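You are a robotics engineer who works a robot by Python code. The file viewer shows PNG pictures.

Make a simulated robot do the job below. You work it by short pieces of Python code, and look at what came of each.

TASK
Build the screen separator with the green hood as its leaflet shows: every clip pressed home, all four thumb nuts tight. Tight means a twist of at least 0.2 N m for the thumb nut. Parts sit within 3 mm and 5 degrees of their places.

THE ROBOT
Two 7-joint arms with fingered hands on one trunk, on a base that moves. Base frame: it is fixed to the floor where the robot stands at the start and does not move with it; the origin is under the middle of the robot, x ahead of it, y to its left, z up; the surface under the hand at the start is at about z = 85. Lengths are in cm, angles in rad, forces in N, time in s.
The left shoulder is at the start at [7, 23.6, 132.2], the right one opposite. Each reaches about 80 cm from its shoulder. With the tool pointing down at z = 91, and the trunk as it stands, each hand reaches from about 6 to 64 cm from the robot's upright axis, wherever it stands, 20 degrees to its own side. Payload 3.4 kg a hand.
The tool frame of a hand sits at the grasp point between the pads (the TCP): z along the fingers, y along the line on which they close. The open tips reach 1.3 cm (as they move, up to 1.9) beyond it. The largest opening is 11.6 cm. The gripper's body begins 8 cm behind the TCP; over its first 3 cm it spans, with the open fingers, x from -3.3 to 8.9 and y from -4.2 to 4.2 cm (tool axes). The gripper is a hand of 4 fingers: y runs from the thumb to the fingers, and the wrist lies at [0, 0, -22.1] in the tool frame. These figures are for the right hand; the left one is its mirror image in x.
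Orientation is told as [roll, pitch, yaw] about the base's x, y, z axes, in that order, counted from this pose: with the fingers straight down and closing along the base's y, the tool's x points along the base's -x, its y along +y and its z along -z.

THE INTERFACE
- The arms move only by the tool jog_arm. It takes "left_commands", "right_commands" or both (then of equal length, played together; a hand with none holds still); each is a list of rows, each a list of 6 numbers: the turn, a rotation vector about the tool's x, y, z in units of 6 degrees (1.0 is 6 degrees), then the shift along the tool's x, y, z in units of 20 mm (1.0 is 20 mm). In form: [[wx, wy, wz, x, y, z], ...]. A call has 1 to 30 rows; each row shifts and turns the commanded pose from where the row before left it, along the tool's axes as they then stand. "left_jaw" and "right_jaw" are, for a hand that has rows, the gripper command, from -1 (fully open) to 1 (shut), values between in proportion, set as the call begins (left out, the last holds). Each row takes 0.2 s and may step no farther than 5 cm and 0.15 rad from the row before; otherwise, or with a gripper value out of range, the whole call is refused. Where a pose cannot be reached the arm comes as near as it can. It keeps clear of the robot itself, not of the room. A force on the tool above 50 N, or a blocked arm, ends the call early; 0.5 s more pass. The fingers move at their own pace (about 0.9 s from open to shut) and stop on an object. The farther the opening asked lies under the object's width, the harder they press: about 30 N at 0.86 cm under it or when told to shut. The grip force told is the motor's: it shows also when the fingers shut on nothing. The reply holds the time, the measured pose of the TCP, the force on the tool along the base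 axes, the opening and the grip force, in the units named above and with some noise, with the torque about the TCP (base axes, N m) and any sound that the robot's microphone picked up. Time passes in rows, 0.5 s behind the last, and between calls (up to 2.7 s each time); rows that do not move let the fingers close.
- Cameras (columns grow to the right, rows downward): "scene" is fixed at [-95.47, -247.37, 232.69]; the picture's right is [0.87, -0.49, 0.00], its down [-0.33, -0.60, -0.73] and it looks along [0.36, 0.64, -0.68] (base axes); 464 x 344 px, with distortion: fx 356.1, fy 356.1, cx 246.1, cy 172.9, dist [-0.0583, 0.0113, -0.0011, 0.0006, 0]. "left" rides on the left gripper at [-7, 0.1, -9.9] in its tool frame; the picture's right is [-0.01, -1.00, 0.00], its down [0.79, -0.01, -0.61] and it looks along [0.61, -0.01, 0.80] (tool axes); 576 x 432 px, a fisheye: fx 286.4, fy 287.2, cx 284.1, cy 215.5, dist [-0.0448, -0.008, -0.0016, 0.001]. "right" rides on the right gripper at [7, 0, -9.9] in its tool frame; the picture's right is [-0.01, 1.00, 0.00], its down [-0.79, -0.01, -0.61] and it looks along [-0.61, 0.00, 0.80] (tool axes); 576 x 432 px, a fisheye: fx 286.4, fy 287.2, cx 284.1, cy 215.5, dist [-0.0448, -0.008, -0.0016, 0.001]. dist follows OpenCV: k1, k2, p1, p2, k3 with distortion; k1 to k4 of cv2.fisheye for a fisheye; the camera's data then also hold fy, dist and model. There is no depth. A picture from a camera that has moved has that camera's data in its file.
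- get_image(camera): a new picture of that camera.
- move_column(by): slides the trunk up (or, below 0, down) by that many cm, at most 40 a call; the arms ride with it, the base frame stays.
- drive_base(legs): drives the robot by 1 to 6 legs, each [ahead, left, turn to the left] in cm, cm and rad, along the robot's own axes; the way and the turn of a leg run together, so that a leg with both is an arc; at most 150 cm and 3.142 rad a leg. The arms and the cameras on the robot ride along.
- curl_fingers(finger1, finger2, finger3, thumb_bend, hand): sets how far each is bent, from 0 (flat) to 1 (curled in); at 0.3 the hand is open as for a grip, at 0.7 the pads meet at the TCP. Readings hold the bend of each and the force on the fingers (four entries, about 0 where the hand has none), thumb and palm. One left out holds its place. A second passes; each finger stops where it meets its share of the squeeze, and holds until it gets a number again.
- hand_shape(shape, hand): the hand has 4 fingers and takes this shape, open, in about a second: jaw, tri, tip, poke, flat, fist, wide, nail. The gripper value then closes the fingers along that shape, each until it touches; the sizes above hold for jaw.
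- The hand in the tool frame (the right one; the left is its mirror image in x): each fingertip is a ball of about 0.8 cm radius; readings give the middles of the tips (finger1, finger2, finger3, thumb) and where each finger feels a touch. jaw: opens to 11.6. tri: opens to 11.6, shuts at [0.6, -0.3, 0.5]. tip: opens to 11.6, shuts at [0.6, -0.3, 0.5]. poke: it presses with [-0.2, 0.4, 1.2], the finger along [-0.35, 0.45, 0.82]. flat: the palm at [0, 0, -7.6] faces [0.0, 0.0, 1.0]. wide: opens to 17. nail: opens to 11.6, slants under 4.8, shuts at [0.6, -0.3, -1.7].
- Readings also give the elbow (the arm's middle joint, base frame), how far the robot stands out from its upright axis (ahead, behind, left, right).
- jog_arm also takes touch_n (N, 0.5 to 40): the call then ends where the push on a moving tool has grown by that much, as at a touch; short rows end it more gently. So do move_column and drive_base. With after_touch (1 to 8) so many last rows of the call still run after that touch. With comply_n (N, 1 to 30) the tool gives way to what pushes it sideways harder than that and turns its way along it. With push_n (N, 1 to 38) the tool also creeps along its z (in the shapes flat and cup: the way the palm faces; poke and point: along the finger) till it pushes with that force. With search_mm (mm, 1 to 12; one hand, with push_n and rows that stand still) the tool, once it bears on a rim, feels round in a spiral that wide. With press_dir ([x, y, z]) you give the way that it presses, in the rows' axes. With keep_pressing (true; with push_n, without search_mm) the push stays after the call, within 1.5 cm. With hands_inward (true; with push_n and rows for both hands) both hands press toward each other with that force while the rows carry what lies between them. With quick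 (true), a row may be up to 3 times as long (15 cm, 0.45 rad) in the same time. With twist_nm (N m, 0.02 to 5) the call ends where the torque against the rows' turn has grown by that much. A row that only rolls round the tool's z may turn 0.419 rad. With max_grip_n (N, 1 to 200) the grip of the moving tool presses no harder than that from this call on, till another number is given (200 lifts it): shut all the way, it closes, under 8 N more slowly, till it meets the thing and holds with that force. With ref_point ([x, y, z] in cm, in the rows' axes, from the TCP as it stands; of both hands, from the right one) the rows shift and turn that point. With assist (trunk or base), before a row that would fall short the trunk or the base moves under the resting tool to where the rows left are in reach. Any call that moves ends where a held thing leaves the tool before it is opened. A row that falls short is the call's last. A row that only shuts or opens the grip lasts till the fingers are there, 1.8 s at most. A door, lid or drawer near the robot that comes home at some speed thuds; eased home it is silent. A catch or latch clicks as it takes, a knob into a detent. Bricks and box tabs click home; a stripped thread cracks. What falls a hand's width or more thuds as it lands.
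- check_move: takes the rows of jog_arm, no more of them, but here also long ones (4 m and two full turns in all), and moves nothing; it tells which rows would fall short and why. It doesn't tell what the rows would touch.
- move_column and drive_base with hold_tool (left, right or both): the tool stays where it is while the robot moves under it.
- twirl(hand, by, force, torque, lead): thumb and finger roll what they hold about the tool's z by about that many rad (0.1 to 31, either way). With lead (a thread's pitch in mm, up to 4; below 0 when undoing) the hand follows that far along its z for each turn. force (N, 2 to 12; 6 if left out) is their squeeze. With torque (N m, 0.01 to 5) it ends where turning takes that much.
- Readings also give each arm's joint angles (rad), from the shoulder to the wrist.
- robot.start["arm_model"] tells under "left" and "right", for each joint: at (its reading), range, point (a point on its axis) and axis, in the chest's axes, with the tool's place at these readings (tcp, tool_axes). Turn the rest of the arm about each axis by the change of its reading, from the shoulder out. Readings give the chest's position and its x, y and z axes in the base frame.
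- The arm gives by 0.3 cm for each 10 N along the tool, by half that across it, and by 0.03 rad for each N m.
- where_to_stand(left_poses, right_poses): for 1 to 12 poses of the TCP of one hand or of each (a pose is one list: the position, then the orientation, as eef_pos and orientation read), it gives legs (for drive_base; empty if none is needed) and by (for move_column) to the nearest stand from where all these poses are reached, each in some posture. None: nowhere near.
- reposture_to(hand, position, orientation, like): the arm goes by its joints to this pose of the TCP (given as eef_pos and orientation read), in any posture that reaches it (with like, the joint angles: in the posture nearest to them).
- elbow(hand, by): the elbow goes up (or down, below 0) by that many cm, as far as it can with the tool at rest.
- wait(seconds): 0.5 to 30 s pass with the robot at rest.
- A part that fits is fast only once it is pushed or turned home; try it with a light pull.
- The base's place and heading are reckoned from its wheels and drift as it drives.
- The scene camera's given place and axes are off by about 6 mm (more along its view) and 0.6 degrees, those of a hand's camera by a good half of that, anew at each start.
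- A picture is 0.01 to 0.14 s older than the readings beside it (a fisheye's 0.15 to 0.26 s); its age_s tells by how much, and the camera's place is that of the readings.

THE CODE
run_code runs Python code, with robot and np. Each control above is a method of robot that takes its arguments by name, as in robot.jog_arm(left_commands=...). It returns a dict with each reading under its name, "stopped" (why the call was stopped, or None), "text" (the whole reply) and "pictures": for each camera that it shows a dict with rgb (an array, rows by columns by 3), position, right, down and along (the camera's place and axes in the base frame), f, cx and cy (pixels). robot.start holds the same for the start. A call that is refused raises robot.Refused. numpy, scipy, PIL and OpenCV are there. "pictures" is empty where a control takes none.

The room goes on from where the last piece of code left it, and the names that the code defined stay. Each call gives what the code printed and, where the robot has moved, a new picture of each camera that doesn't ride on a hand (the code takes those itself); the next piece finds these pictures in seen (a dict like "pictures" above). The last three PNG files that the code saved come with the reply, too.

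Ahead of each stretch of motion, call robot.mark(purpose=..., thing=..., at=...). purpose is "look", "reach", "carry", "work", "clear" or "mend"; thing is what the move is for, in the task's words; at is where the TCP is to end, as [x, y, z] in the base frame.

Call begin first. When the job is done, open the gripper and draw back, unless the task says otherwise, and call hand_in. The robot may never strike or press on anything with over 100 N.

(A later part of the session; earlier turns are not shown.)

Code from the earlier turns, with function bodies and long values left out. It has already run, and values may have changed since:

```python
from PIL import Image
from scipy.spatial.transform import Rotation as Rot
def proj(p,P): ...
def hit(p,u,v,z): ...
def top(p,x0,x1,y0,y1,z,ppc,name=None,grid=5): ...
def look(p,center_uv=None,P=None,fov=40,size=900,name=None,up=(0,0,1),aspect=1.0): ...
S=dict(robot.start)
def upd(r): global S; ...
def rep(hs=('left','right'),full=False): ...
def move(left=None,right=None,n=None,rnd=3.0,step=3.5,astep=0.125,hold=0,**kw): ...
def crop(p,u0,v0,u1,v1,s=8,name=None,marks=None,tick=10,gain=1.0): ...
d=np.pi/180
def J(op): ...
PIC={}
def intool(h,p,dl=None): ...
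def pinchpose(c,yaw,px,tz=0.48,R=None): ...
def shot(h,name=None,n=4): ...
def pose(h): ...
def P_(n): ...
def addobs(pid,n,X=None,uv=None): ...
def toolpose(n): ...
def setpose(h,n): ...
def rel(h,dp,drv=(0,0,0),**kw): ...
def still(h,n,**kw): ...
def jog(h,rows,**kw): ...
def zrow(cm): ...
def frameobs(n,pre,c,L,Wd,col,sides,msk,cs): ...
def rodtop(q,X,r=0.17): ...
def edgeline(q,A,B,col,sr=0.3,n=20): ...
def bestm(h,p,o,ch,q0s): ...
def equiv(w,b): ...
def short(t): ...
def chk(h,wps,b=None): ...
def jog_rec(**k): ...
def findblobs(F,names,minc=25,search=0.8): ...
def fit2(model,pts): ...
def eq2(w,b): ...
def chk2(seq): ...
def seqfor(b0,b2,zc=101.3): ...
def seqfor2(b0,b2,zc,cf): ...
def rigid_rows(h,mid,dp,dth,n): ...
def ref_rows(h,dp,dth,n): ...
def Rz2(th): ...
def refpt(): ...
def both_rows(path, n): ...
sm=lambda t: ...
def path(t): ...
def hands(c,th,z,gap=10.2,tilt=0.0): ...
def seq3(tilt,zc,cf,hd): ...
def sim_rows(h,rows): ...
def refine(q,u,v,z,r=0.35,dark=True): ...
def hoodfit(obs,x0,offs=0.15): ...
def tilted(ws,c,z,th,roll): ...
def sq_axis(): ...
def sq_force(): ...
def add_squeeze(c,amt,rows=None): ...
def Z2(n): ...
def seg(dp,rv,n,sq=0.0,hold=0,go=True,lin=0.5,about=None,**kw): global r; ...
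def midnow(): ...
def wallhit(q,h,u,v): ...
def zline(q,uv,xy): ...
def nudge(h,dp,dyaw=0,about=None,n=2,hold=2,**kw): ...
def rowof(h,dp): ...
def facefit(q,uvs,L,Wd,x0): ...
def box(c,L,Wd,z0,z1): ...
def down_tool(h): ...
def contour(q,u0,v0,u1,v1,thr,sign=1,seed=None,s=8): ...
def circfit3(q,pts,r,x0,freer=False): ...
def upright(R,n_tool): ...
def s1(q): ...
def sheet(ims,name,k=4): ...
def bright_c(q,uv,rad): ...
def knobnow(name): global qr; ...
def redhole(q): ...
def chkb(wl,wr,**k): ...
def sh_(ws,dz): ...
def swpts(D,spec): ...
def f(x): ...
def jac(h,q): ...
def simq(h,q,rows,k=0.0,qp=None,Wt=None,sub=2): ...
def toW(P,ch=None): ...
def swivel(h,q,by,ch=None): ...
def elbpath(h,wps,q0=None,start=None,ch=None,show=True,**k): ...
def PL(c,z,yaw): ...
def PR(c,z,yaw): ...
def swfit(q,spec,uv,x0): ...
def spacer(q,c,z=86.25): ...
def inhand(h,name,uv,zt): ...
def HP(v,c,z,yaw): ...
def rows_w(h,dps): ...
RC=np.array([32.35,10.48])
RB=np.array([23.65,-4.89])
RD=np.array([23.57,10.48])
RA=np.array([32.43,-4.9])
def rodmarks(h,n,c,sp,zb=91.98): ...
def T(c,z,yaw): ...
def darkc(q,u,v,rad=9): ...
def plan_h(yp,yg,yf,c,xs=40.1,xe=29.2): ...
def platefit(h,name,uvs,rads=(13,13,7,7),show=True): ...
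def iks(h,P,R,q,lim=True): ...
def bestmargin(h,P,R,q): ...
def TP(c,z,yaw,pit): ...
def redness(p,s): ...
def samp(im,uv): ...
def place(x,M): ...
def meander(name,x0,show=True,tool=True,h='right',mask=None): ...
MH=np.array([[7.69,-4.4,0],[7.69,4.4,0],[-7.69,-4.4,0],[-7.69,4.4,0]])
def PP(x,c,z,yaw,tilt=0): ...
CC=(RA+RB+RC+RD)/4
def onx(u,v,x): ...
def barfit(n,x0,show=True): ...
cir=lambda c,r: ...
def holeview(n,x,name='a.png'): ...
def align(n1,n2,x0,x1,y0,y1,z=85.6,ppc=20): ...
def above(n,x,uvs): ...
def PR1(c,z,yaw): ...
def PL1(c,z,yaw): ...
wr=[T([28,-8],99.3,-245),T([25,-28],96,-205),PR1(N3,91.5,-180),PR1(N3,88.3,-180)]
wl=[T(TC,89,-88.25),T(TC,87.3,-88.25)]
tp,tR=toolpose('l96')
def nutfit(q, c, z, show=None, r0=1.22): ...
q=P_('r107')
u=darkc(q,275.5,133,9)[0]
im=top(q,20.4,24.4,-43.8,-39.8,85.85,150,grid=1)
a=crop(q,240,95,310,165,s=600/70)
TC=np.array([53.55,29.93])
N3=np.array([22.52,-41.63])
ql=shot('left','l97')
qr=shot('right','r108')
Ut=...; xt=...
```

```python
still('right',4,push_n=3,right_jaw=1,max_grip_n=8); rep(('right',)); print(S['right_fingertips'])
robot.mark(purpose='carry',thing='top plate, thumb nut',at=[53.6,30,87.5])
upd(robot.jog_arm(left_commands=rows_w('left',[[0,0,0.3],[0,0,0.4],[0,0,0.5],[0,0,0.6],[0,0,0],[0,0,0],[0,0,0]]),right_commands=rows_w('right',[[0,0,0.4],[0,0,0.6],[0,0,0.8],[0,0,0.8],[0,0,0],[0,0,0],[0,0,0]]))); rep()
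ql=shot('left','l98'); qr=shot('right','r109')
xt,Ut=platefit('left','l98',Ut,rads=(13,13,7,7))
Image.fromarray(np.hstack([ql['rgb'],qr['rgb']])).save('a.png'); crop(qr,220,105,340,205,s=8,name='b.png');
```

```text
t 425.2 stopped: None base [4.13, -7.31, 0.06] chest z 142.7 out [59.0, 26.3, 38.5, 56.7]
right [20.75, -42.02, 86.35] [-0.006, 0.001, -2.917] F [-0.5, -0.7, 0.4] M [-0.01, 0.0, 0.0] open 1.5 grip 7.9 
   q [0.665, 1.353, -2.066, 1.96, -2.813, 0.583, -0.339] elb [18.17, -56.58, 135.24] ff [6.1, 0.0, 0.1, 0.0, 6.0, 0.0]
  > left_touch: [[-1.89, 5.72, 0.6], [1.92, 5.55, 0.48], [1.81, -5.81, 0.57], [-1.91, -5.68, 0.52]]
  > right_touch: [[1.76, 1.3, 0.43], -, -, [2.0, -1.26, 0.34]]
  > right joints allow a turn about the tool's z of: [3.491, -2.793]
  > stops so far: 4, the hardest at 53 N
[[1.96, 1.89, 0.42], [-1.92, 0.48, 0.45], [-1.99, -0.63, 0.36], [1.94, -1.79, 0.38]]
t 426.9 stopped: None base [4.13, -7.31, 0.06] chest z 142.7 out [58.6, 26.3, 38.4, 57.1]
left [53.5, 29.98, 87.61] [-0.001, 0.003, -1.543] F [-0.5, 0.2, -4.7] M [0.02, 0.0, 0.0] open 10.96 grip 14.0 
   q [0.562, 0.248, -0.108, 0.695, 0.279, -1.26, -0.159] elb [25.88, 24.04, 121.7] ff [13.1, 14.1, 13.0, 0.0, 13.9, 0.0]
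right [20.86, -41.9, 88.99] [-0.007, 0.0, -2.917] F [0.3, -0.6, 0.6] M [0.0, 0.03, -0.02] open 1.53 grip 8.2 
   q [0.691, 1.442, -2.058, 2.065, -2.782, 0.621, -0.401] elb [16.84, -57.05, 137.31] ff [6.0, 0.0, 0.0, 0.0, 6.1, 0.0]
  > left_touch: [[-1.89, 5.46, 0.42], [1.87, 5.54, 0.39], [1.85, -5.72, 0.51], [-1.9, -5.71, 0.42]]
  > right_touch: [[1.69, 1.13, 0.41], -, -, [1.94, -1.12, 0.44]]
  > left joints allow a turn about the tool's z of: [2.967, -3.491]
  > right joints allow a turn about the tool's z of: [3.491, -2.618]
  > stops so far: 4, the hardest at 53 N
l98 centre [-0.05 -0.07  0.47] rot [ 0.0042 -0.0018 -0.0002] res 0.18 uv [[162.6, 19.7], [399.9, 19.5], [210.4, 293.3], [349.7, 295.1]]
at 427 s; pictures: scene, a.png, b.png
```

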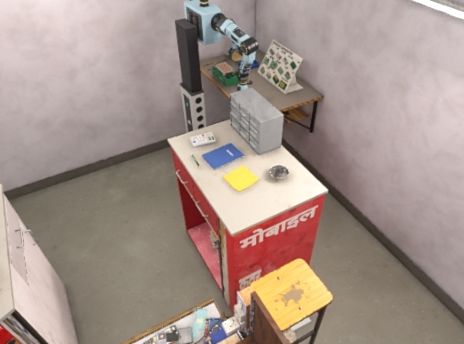

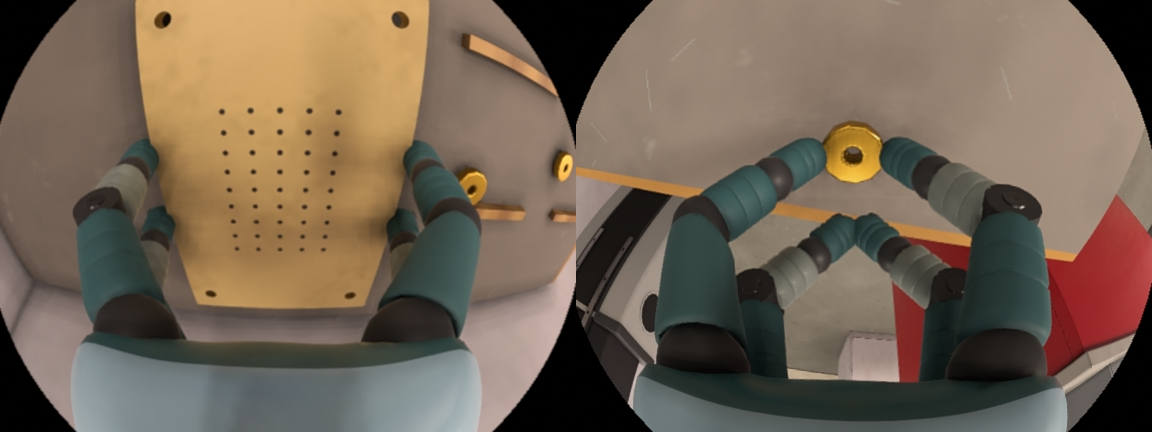

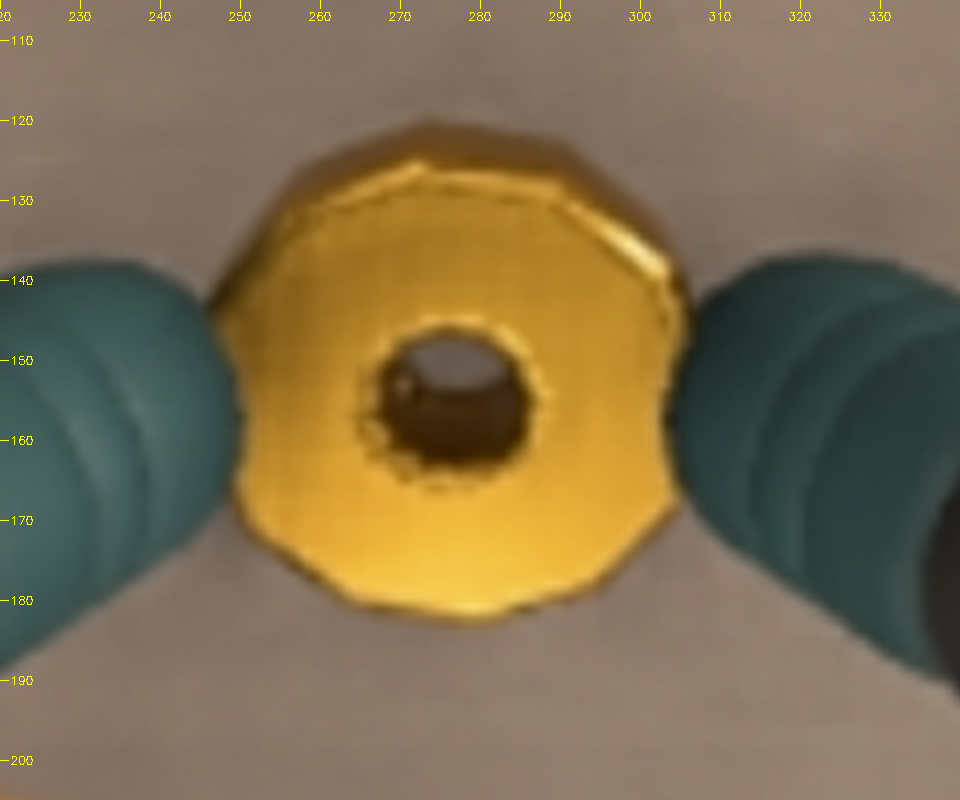

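```python
wl=[PP(xt,[46,27],89.5,-89),PP(xt,[37,21.5],97.3,-90),PP(xt,[32,6],97.7,-90),PP(xt,[31.5,2.8],97.5,-90)]
wl2=wl+[PP(xt,CC,97.3,-90),PP(xt,CC,94.5,-90)]
print(chk('left',wl2)); elbpath('left',wl2)
for yr in (-60,-20,0):
    wr=[PR1([25,-36],94,-140),PR1([27,-23],98,yr)]
    wr2=wr+[PR1(RB,98,yr),PR1(RB,96,yr)]
    print(yr,chk('right',wr2)); elbpath('right',wr); elbpath('right',wr2)
print(chkb(wl2,wr))
```

```text
OK
  elbow max y 24.6 end [  0.9  17.5 116.6] q [-0.41  0.11 -0.57  2.09 -0.13 -1.68  0.49] margin 0.20 j6
-60 OK
  elbow max y -51.9 end [ 27.2 -51.9 133.8] q [ 1.07  1.03 -2.05  2.35 -2.45  1.19 -2.04] margin 0.08 j5
  elbow max y -34.8 end [ 33.  -34.8 125.1] q [ 0.89  0.3  -1.91  1.99 -2.39  1.42 -1.73] margin 0.08 j5
-20 OK
  elbow max y -50.6 end [ 29.3 -50.6 134.5] q [ 1.17  0.96 -2.12  2.33 -2.4   1.17 -2.68] margin 0.08 j5
  elbow max y -33.2 end [ 34.4 -33.2 126.5] q [ 0.97  0.24 -1.96  1.95 -2.32  1.37 -2.39] margin 0.08 j5
0 OK
  elbow max y -49.7 end [ 30.5 -49.7 134.9] q [ 1.22  0.91 -2.17  2.32 -2.39  1.15 -2.99] margin 0.01 j7
  elbow max y -32.2 end [ 35.  -32.2 127.3] q [ 1.01  0.2  -1.99  1.93 -2.29  1.34 -2.72] margin 0.04 j7
(25, 'every row is in reach')
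at 427 s; pictures: scene
```

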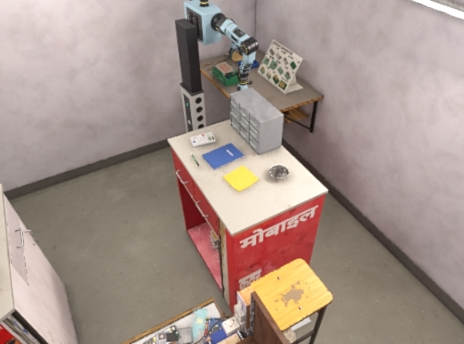

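```python
wr=[PR1([25,-36],94,-140),PR1([27,-24],98,-30)]
robot.mark(purpose='carry',thing='top plate',at=list(wl2[-1][0]))
move(left=wl,right=wr,n=24,hold=3); rep()
ql=shot('left','l99'); qr=shot('right','r110')
xt,Ut=platefit('left','l99',Ut,rads=(13,13,7,7))
Image.fromarray(np.hstack([ql['rgb'],qr['rgb']])).resize((1728,648),Image.BICUBIC).save('a.png')
```

```text
t 432.9 stopped: None base [4.13, -7.31, 0.06] chest z 142.89 out [35.4, 26.3, 30.3, 52.8]
left [31.9, 2.98, 97.84] [0.006, -0.005, -1.57] F [-0.2, -0.5, -3.9] M [0.01, 0.0, -0.01] open 10.87 grip 13.6 
   q [-0.281, 0.056, -0.531, 2.073, -0.098, -1.792, 0.447] elb [4.31, 16.58, 115.9] ff [13.1, 12.9, 12.2, 0.0, 13.8, 0.0]
right [28.49, -25.05, 98.45] [-0.004, 0.0, -0.524] F [-0.1, 0.1, -0.5] M [0.0, 0.02, -0.03] open 1.52 grip 8.1 
   q [1.138, 1.031, -2.1, 2.337, -2.421, 1.159, -2.571] elb [27.76, -51.99, 134.87] ff [6.0, 0.0, 0.0, 0.0, 6.0, 0.1]
  > left_touch: [[-1.86, 5.46, 0.5], [1.92, 5.52, 0.52], [1.83, -5.69, 0.53], [-1.96, -5.71, 0.41]]
  > right_touch: [[1.72, 1.24, 0.4], -, -, [1.95, -1.19, 0.4]]
  > left joints allow a turn about the tool's z of: [4.887, -0.524]
  > right joints allow a turn about the tool's z of: [6.283, -0.698]
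  > stops so far: 4, the hardest at 53 N
l99 centre [-0.05 -0.12  0.49] rot [ 0.0022 -0.0139 -0.0013] res 0.02 uv [[162.6, 19.4], [401.4, 19.8], [211.7, 292.1], [350.4, 293.5]]
at 433 s; pictures: scene, a.png
```

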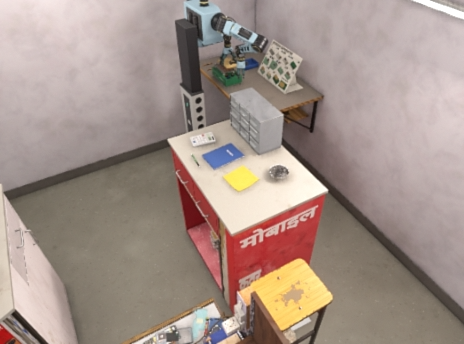

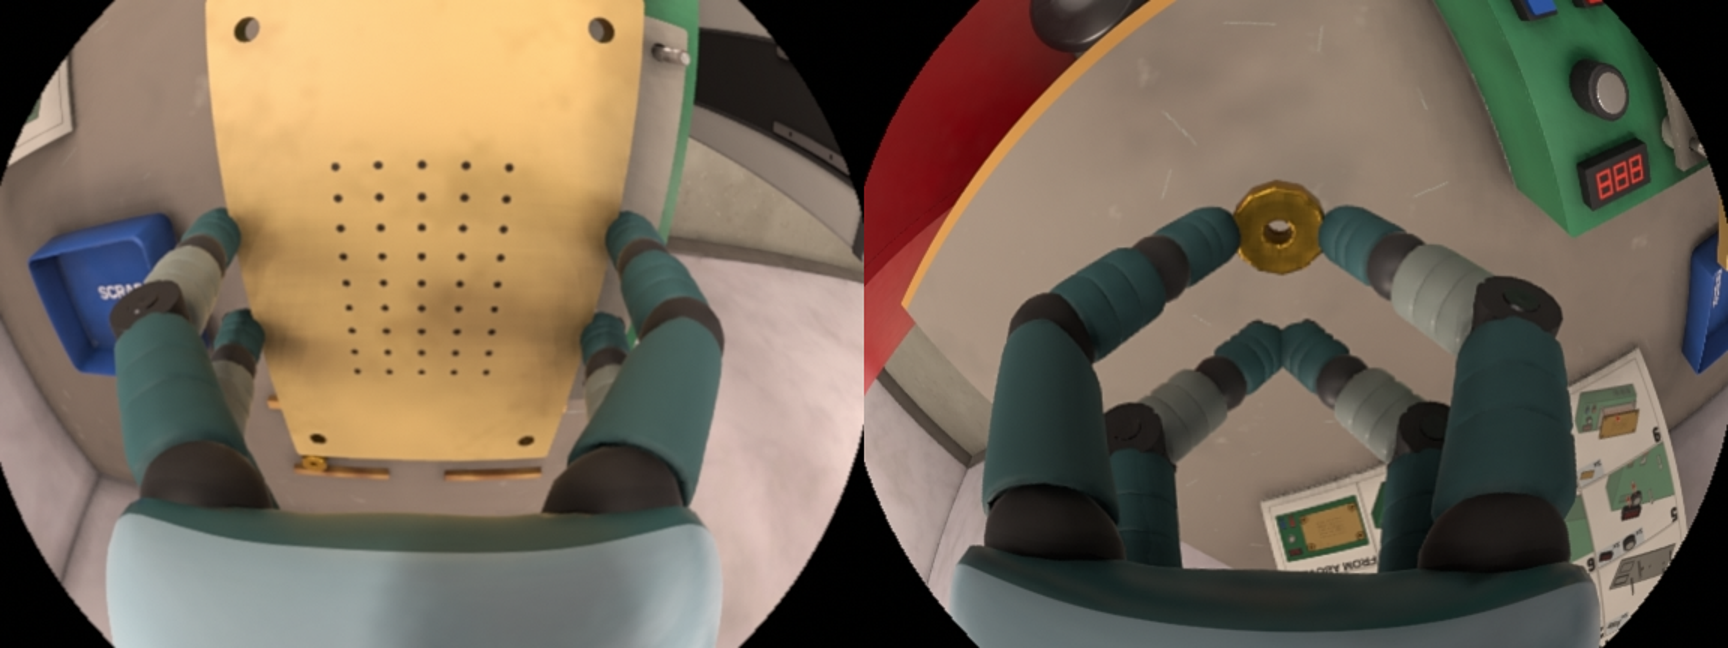

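```python
q=P_('l99'); tp,tR=toolpose('l99'); MHL=MH*[-1,-1,1]; Hw=place(xt,MHL)@tR.T+tp; print(Hw.round(2))
mk=[cir([*RB,95.78],0.2),cir([*RB,93.9],0.36),np.array([[22.4,y,93.9] for y in np.linspace(-6.15,11.75,30)])]
a=crop(q,420,5,480,65,s=10,marks=mk); b=top(q,19,27,-8,12,93.9,30,grid=1)
Image.fromarray(a).save('a.png'); Image.fromarray(b).resize((1200,480),Image.BICUBIC).save('b.png')
look(P_('r110'),P=[32,-5.5,93.3],fov=22,size=800,name='c.png');
```

```text
[[36.15 -4.84 97.51]
 [27.35 -4.87 97.48]
 [36.1  10.54 97.24]
 [27.3  10.51 97.21]]
at 433 s; pictures: a.png, b.png, c.png
```

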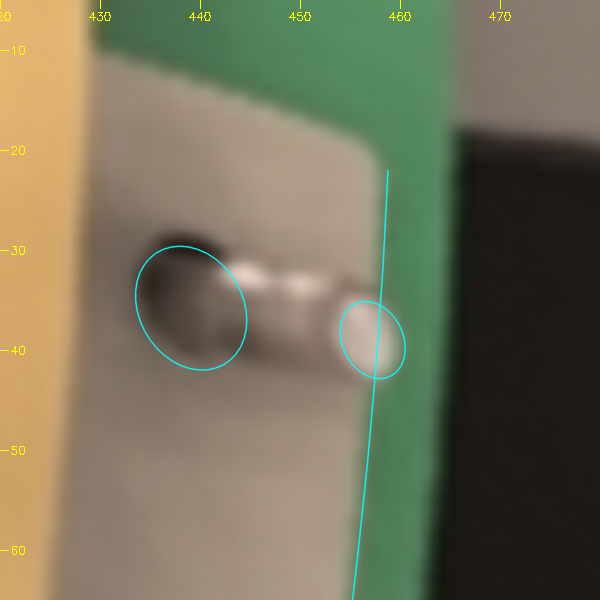

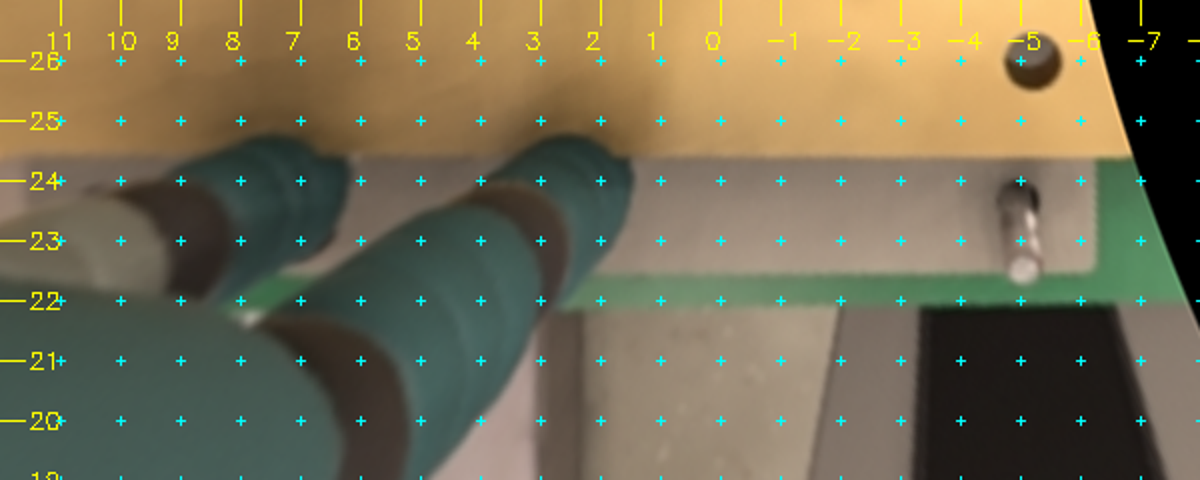

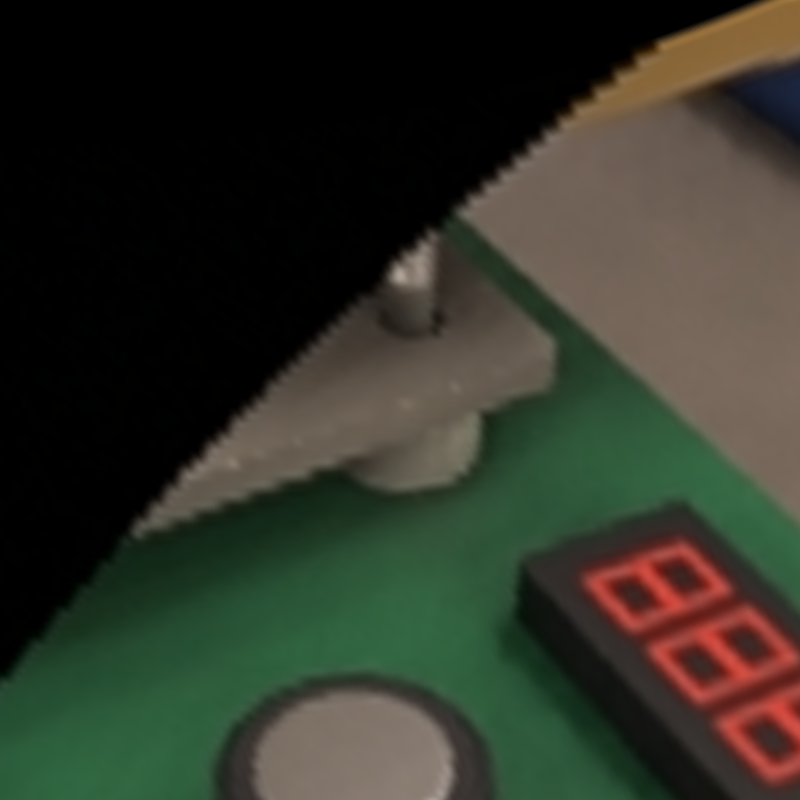

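```python
robot.mark(purpose='carry',thing='top plate',at=list(PP(xt,CC,94.5,-90)[0]))
move(left=[PP(xt,CC,97.45,-89.8,0.015),PP(xt,CC,96.8,-89.8,0.015)],n=7,rnd=0.3,hold=3); rep(('left',))
ql=shot('left','l100'); xt,Ut=platefit('left','l100',Ut,rads=(13,13,7,7))
def holeviewL(n,x,name='a.png'):
    q=P_(n); tp,tR=toolpose(n); Hw=place(x,MHL)@tR.T+tp; print('holes',Hw.round(2).tolist(),'\n err',(Hw[:,:2]-[RA,RB,RC,RD]).round(2).tolist())
    mk=[cir([*RA,95.78],0.2),cir([*RB,95.78],0.2)]
    a=crop(q,143,0,183,40,s=14,marks=mk,gain=1.3); b=crop(q,381,0,421,40,s=14,marks=mk,gain=1.3)
    Image.fromarray(np.hstack([a,b])).save(name)
holeviewL('l100',xt)
```

```text
t 435.0 stopped: None base [4.13, -7.31, 0.06] chest z 142.89 out [31.5, 26.3, 31.6, 52.8]
left [27.98, 2.79, 97.46] [0.002, 0.027, -1.569] F [-0.2, 0.4, -4.4] M [0.0, 0.0, -0.01] open 10.87 grip 14.3 
   q [-0.391, 0.101, -0.59, 2.142, -0.162, -1.768, 0.497] elb [1.48, 16.87, 116.54] ff [13.0, 12.9, 11.8, 0.0, 13.9, 0.0]
  > left_touch: [[-1.9, 5.6, 0.51], [1.9, 5.48, 0.55], [1.92, -5.73, 0.55], [-1.95, -5.66, 0.43]]
  > right_touch: [[1.86, 1.23, 0.4], -, -, [1.96, -1.2, 0.39]]
  > left joints allow a turn about the tool's z of: [5.061, -0.698]
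  > stops so far: 4, the hardest at 53 N
l100 centre [-0.05 -0.14  0.55] rot [ 0.0024 -0.0066 -0.0009] res 0.08 uv [[164.3, 19.2], [400.9, 19.8], [211.8, 292.0], [350.6, 293.5]]
holes [[32.28, -4.94, 96.65], [23.48, -4.96, 96.65], [32.24, 10.44, 96.97], [23.44, 10.41, 96.97]] 
 err [[-0.15, -0.04], [-0.17, -0.07], [-0.11, -0.04], [-0.13, -0.07]]
at 435 s; pictures: scene, a.png
```

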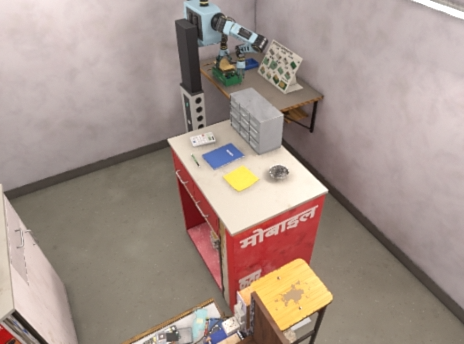

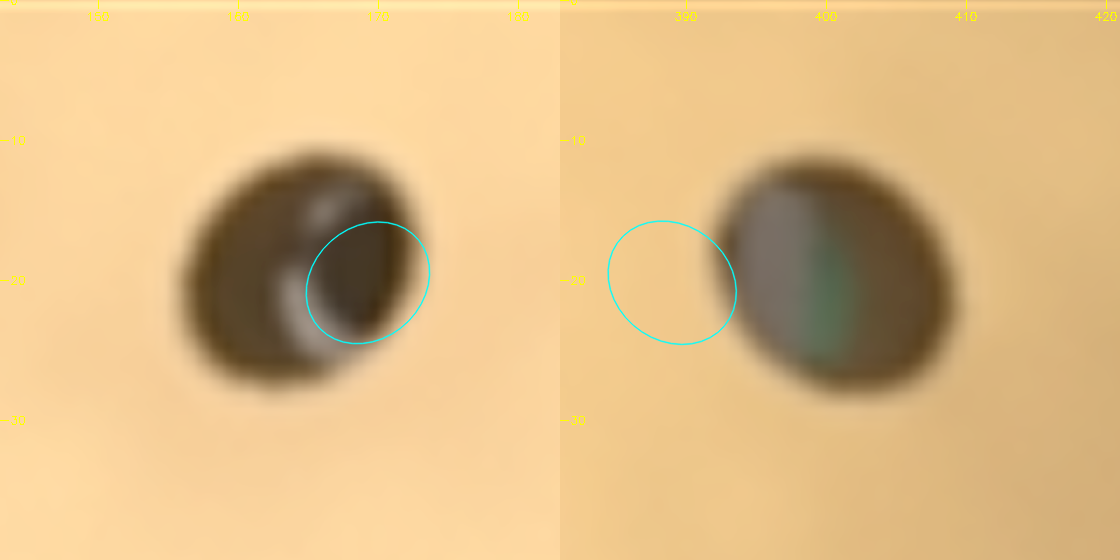

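```python
jog('left',rows_w('left',[[0.12,0.04,-0.1],[0,0,-0.15],[0,0,-0.15],[0,0,-0.15],[0,0,-0.2],[0,0,-0.2],[0,0,-0.2],[0,0,-0.2],[0,0,0],[0,0,0]]),touch_n=4); rep(('left',))
ql=shot('left','l101'); holeviewL('l101',xt); Image.fromarray(ql['rgb']).resize((1152,864),Image.BICUBIC).save('b.png')
```

```text
t 437.2 stopped: None base [4.13, -7.31, 0.06] chest z 142.89 out [31.7, 26.3, 31.6, 52.8]
left [28.16, 2.89, 96.13] [0.002, 0.027, -1.569] F [1.1, -0.2, -3.6] M [-0.01, -0.05, -0.01] open 10.86 grip 14.5 
   q [-0.391, 0.105, -0.581, 2.1, -0.155, -1.724, 0.497] elb [1.21, 17.34, 116.9] ff [13.2, 12.9, 11.6, 0.0, 13.6, 0.0]
  > left_touch: [[-1.88, 5.56, 0.44], [1.93, 5.47, 0.48], [1.9, -5.7, 0.53], [-1.96, -5.69, 0.45]]
  > right_touch: [[1.8, 1.21, 0.39], -, -, [2.03, -1.24, 0.38]]
  > left joints allow a turn about the tool's z of: [5.061, -0.698]
  > stops so far: 4, the hardest at 53 N
holes [[32.45, -4.85, 95.36], [23.65, -4.87, 95.36], [32.41, 10.53, 95.67], [23.61, 10.51, 95.67]] 
 err [[0.02, 0.05], [-0.0, 0.02], [0.06, 0.05], [0.04, 0.03]]
at 437 s; pictures: scene, a.png, b.png
```

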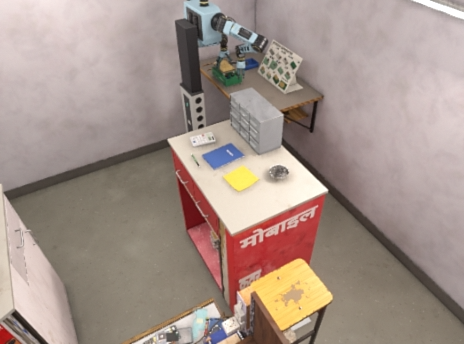

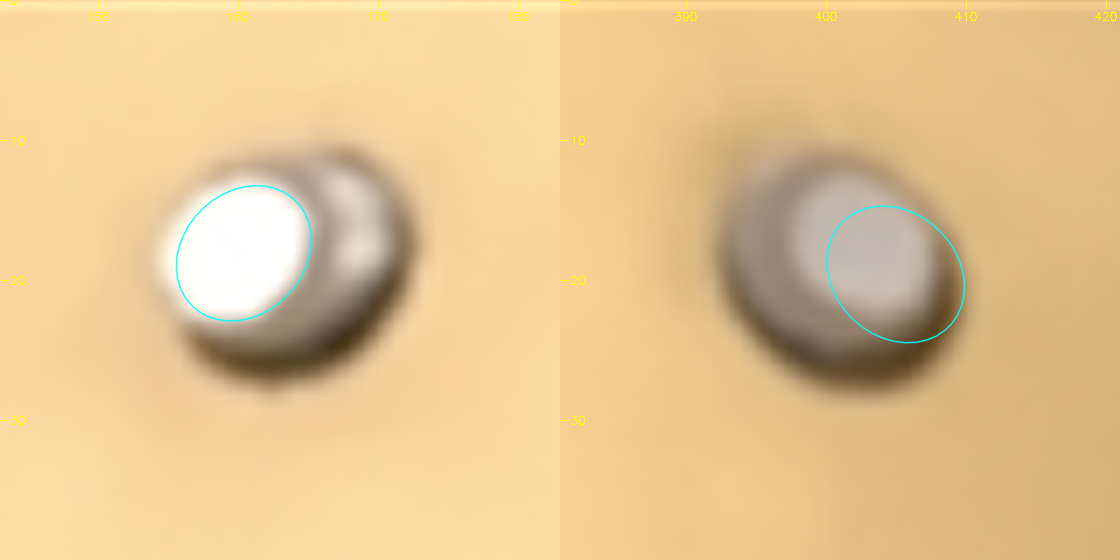

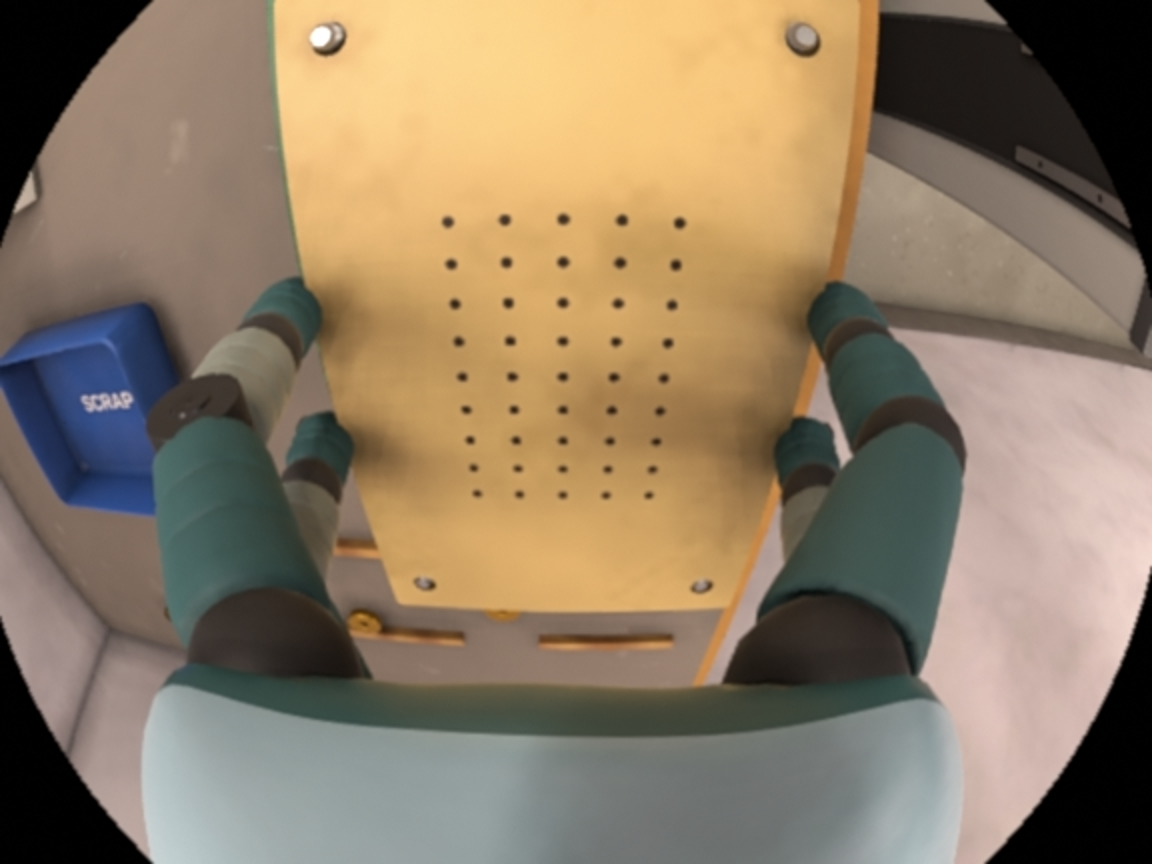

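```python
pl,Rl=pose('left'); cw=pl+Rl@xt[:3]
move(left=[PP(xt,cw[:2]+[0.02,-0.04],94.4,-89.8,0.0)],n=5,hold=1,touch_n=6); rep(('left',))
ql=shot('left','l102'); holeviewL('l102',xt); Image.fromarray(ql['rgb']).resize((1152,864),Image.BICUBIC).save('b.png')
qr=shot('right','r111'); look(P_('r111'),P=[32,-5.5,93.3],fov=22,size=800,name='c.png');
```

```text
t 438.9 stopped: stopped in row 6 (left hand): the force on the tool changed by as much as was asked; the commanded pose now lies on the row's line, as far along as the tool got base [4.13, -7.31, 0.06] chest z 142.88 out [31.7, 26.3, 31.6, 52.8]
left [28.38, 2.98, 95.25] [0.005, 0.014, -1.569] F [0.2, -0.5, -3.1] M [-0.05, -0.02, 0.02] open 10.87 grip 14.1 
   q [-0.393, 0.106, -0.572, 2.077, -0.141, -1.691, 0.496] elb [1.18, 17.34, 116.74] ff [12.6, 12.5, 11.3, 0.0, 13.5, 0.0]
  > left_touch: [[-1.9, 5.44, 0.54], [1.87, 5.45, 0.5], [1.93, -5.81, 0.59], [-1.85, -5.82, 0.48]]
  > right_touch: [[1.76, 1.17, 0.38], -, -, [2.07, -1.16, 0.42]]
  > left joints allow a turn about the tool's z of: [5.061, -0.698]
  > stops so far: 4, the hardest at 53 N
  > stopped in row 6 (left hand): the force on the tool changed by as much as was asked; the commanded pose now lies on the row's line, as far along as the tool got
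holes [[32.55, -4.88, 94.57], [23.75, -4.91, 94.55], [32.51, 10.5, 94.69], [23.71, 10.47, 94.67]] 
 err [[0.12, 0.02], [0.1, -0.02], [0.16, 0.02], [0.14, -0.01]]
at 439 s; pictures: scene, a.png, b.png, c.png
```

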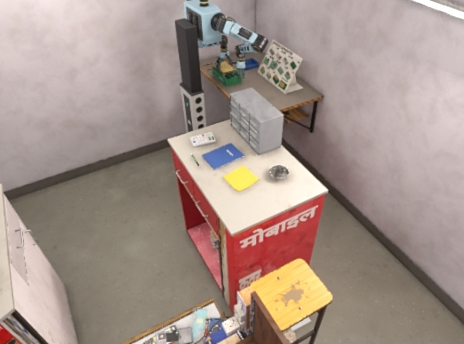

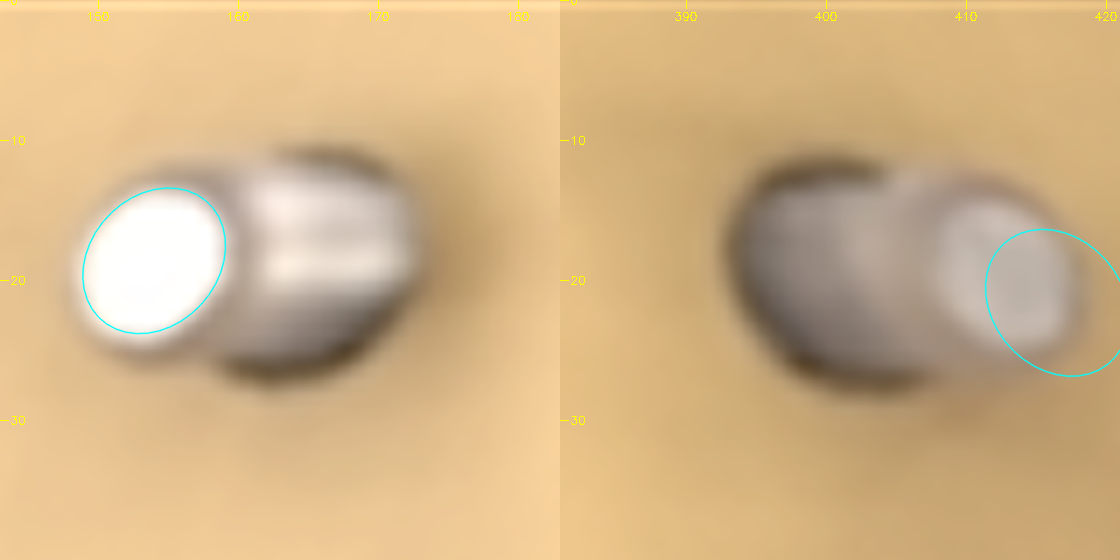

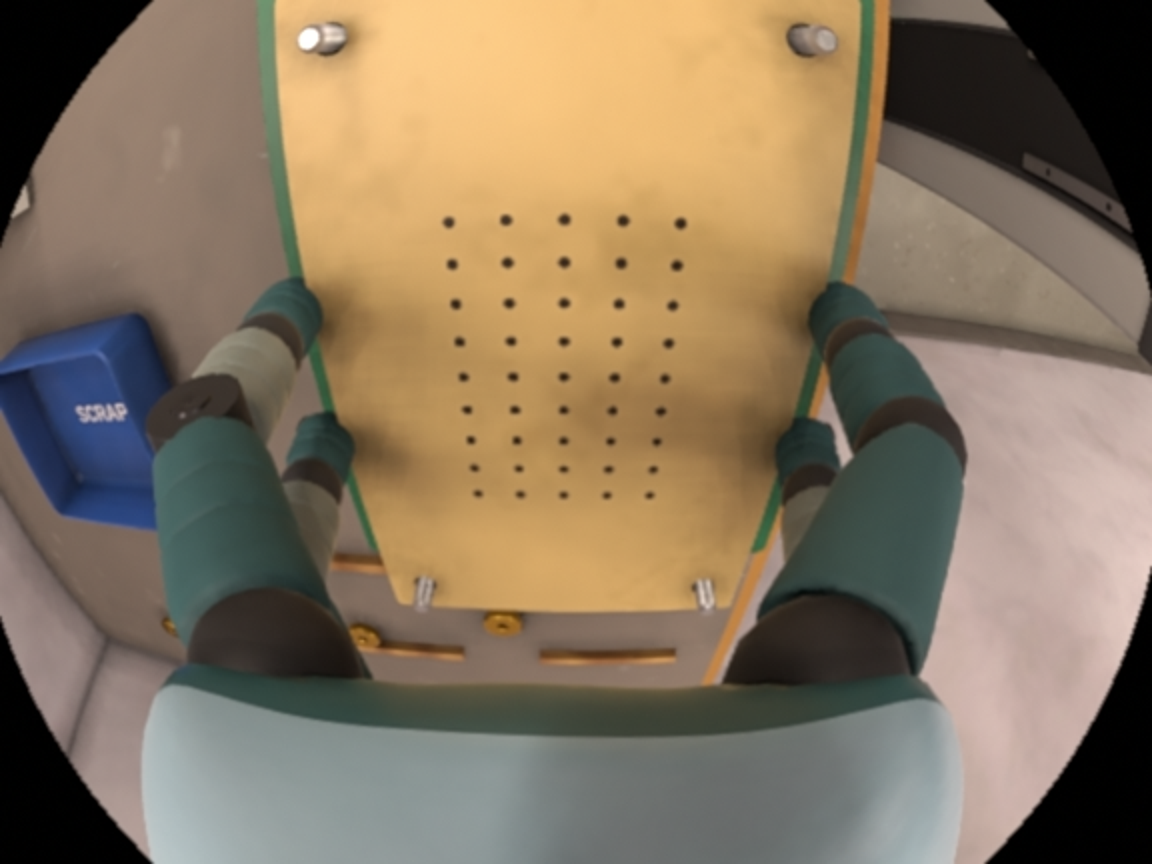

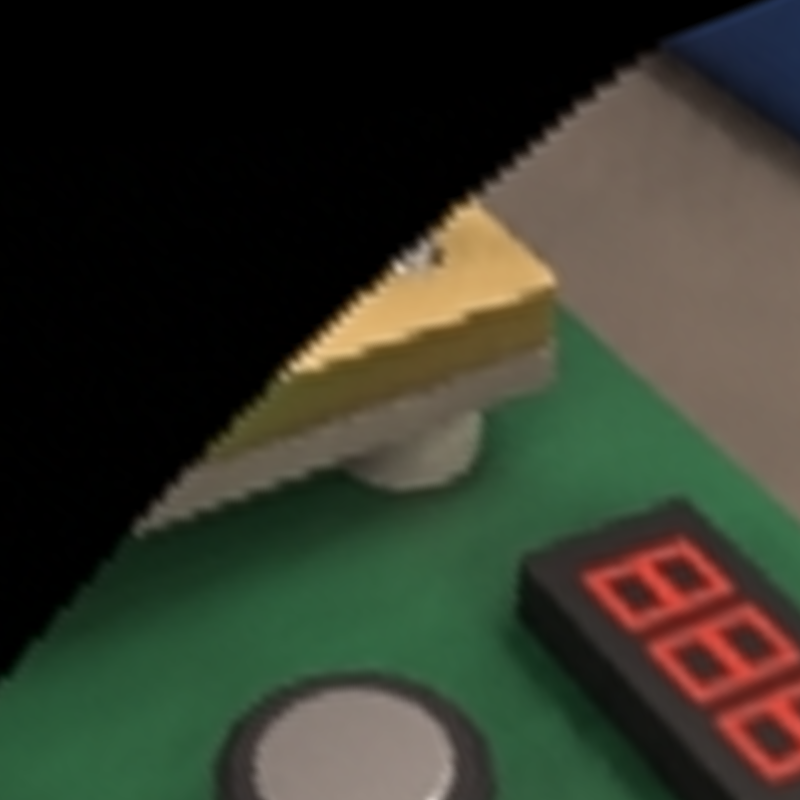

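```python
def nutmodel(x,R=1.23,H=0.8,rh=0.36):
    # x: top centre (3), tilt about x,y, spin
    Rn=Rot.from_rotvec([x[3],x[4],0]).as_matrix(); a=x[5]+np.arange(13)*np.pi/6; t=np.linspace(0,2*np.pi,30)
    ring=lambda a,r,z:(np.c_[r*np.cos(a),r*np.sin(a),z+0*a])@Rn.T+x[:3]
    return [ring(a,R,0.03),ring(a,R,H-0.03),ring(t,rh,0.02),ring(t,rh,H)]
def nutview(h,n,x,name='a.png',extra=[],box=(235,110,320,195),s=10,gain=1.2):
    p=PIC[n][2]; qt=intool(h,p); qt['rgb']=p['rgb']
    a=crop(qt,*box,s=s,marks=nutmodel(x)+extra,gain=gain); b=crop(qt,*box,s=s,gain=gain)
    im=np.hstack([a,b]); 
    if name: Image.fromarray(im).save(name)
    return im
c=inhand('right','r109',(276.7,154.5),0.42); print(c)
xn=np.r_[c,0,0,-4*d]
nutview('right','r109',xn,s=8); nutview('right','r111',xn,s=8,name='b.png');
```

```text
[ 1.92877654 -0.00985981  0.42      ]
at 439 s; pictures: a.png, b.png
```

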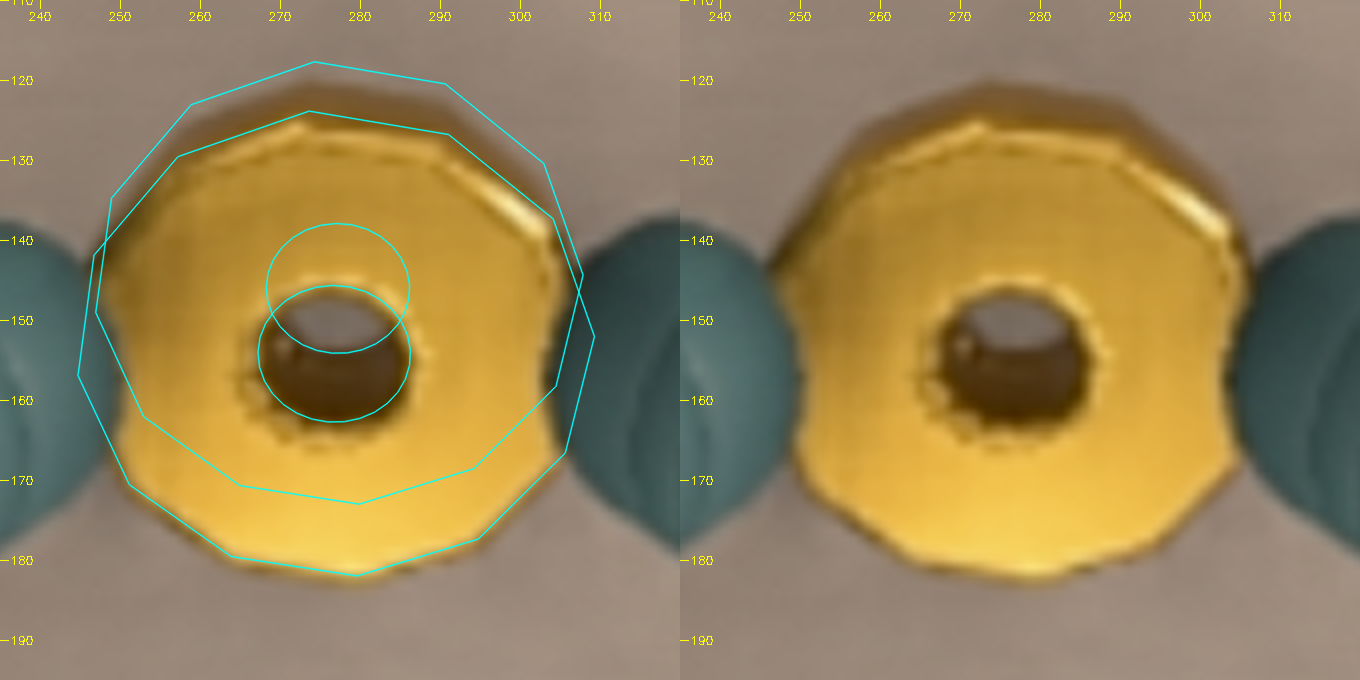

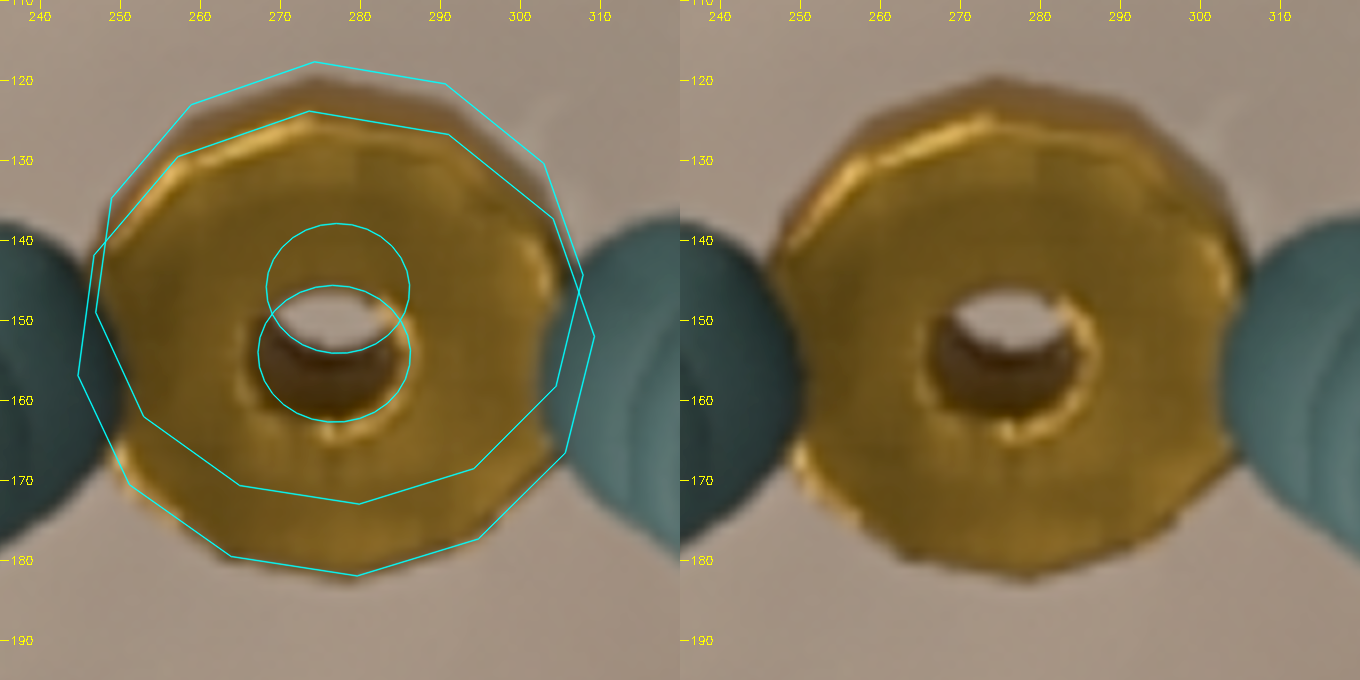

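```python
nbR=np.array([1.92,-0.02,1.25]); N2=np.array([31.9,27.05]); N1=np.array([42.27,30.0]); N4=np.array([63.74,34.59])
robot.mark(purpose='clear',thing='top plate',at=[28.3,3,98])
jog('left',rows_w('left',[[0,0,-0.05],[0,0,0],[0,0,0.9],[0,0,1.8]]),left_jaw=1-13/8.5,max_grip_n=200)
pl,Rl=pose('left'); print(pl)
wl=[(pl+[0,2,0.8],Rl),T([31,19],97.5,-65),PL1(N2,92,-45),PL1(N2,88.3,-45)]
wr=[HP(nbR,[25.5,-15],97.6,-18),HP(nbR,RB,97.8,-10),HP(nbR,RB,96.8,-10)]
print(chkb(wl,wr)); elbpath('left',wl); elbpath('right',wr)
robot.mark(purpose='carry',thing='thumb nut to rod B',at=list(wr[-1][0]))
move(left=wl,right=wr,n=15,hold=3,left_jaw=1-3.7/8.5); rep()
ql=shot('left','l103'); qr=shot('right','r112')
Image.fromarray(np.hstack([ql['rgb'],qr['rgb']])).resize((1728,648),Image.BICUBIC).save('a.png')
```

```text
[28.28219693  2.79029429 97.61015975]
(11, 'every row is in reach')
  elbow max y 20.7 end [  1.4  20.6 117. ] q [-0.4   0.14  0.23  1.83  0.22 -1.46  0.54] margin 0.22 j6
  elbow max y -33.0 end [ 35.2 -33.  128. ] q [ 1.03  0.23 -1.96  1.99 -2.27  1.37 -2.55] margin 0.18 j4
t 445.6 stopped: None base [4.13, -7.31, 0.06] chest z 143.0 out [37.6, 26.3, 40.6, 33.7]
left [30.42, 28.72, 89.09] [-0.004, 0.002, -0.786] F [-0.2, 0.3, 0.3] M [0.03, 0.0, -0.02] open 3.55 grip 0.1 
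   q [-0.394, 0.138, 0.237, 1.831, 0.218, -1.478, 0.534] elb [1.6, 20.36, 117.15] ff [0.0, 0.0, 0.0, 0.0, 0.1, 0.1]
right [25.35, -5.06, 98.22] [-0.002, -0.003, -0.17] F [-1.0, 0.3, 0.5] M [0.03, 0.03, 0.02] open 1.52 grip 8.2 
   q [1.04, 0.227, -1.967, 1.991, -2.271, 1.374, -2.536] elb [35.5, -32.65, 127.96] ff [6.1, 0.0, 0.1, 0.0, 6.0, 0.0]
  > right_touch: [[1.88, 1.19, 0.33], -, -, [2.02, -1.24, 0.45]]
  > left joints allow a turn about the tool's z of: [4.363, -1.047]
  > right joints allow a turn about the tool's z of: [6.109, -0.873]
  > stops so far: 4, the hardest at 53 N
at 446 s; pictures: scene, a.png
```

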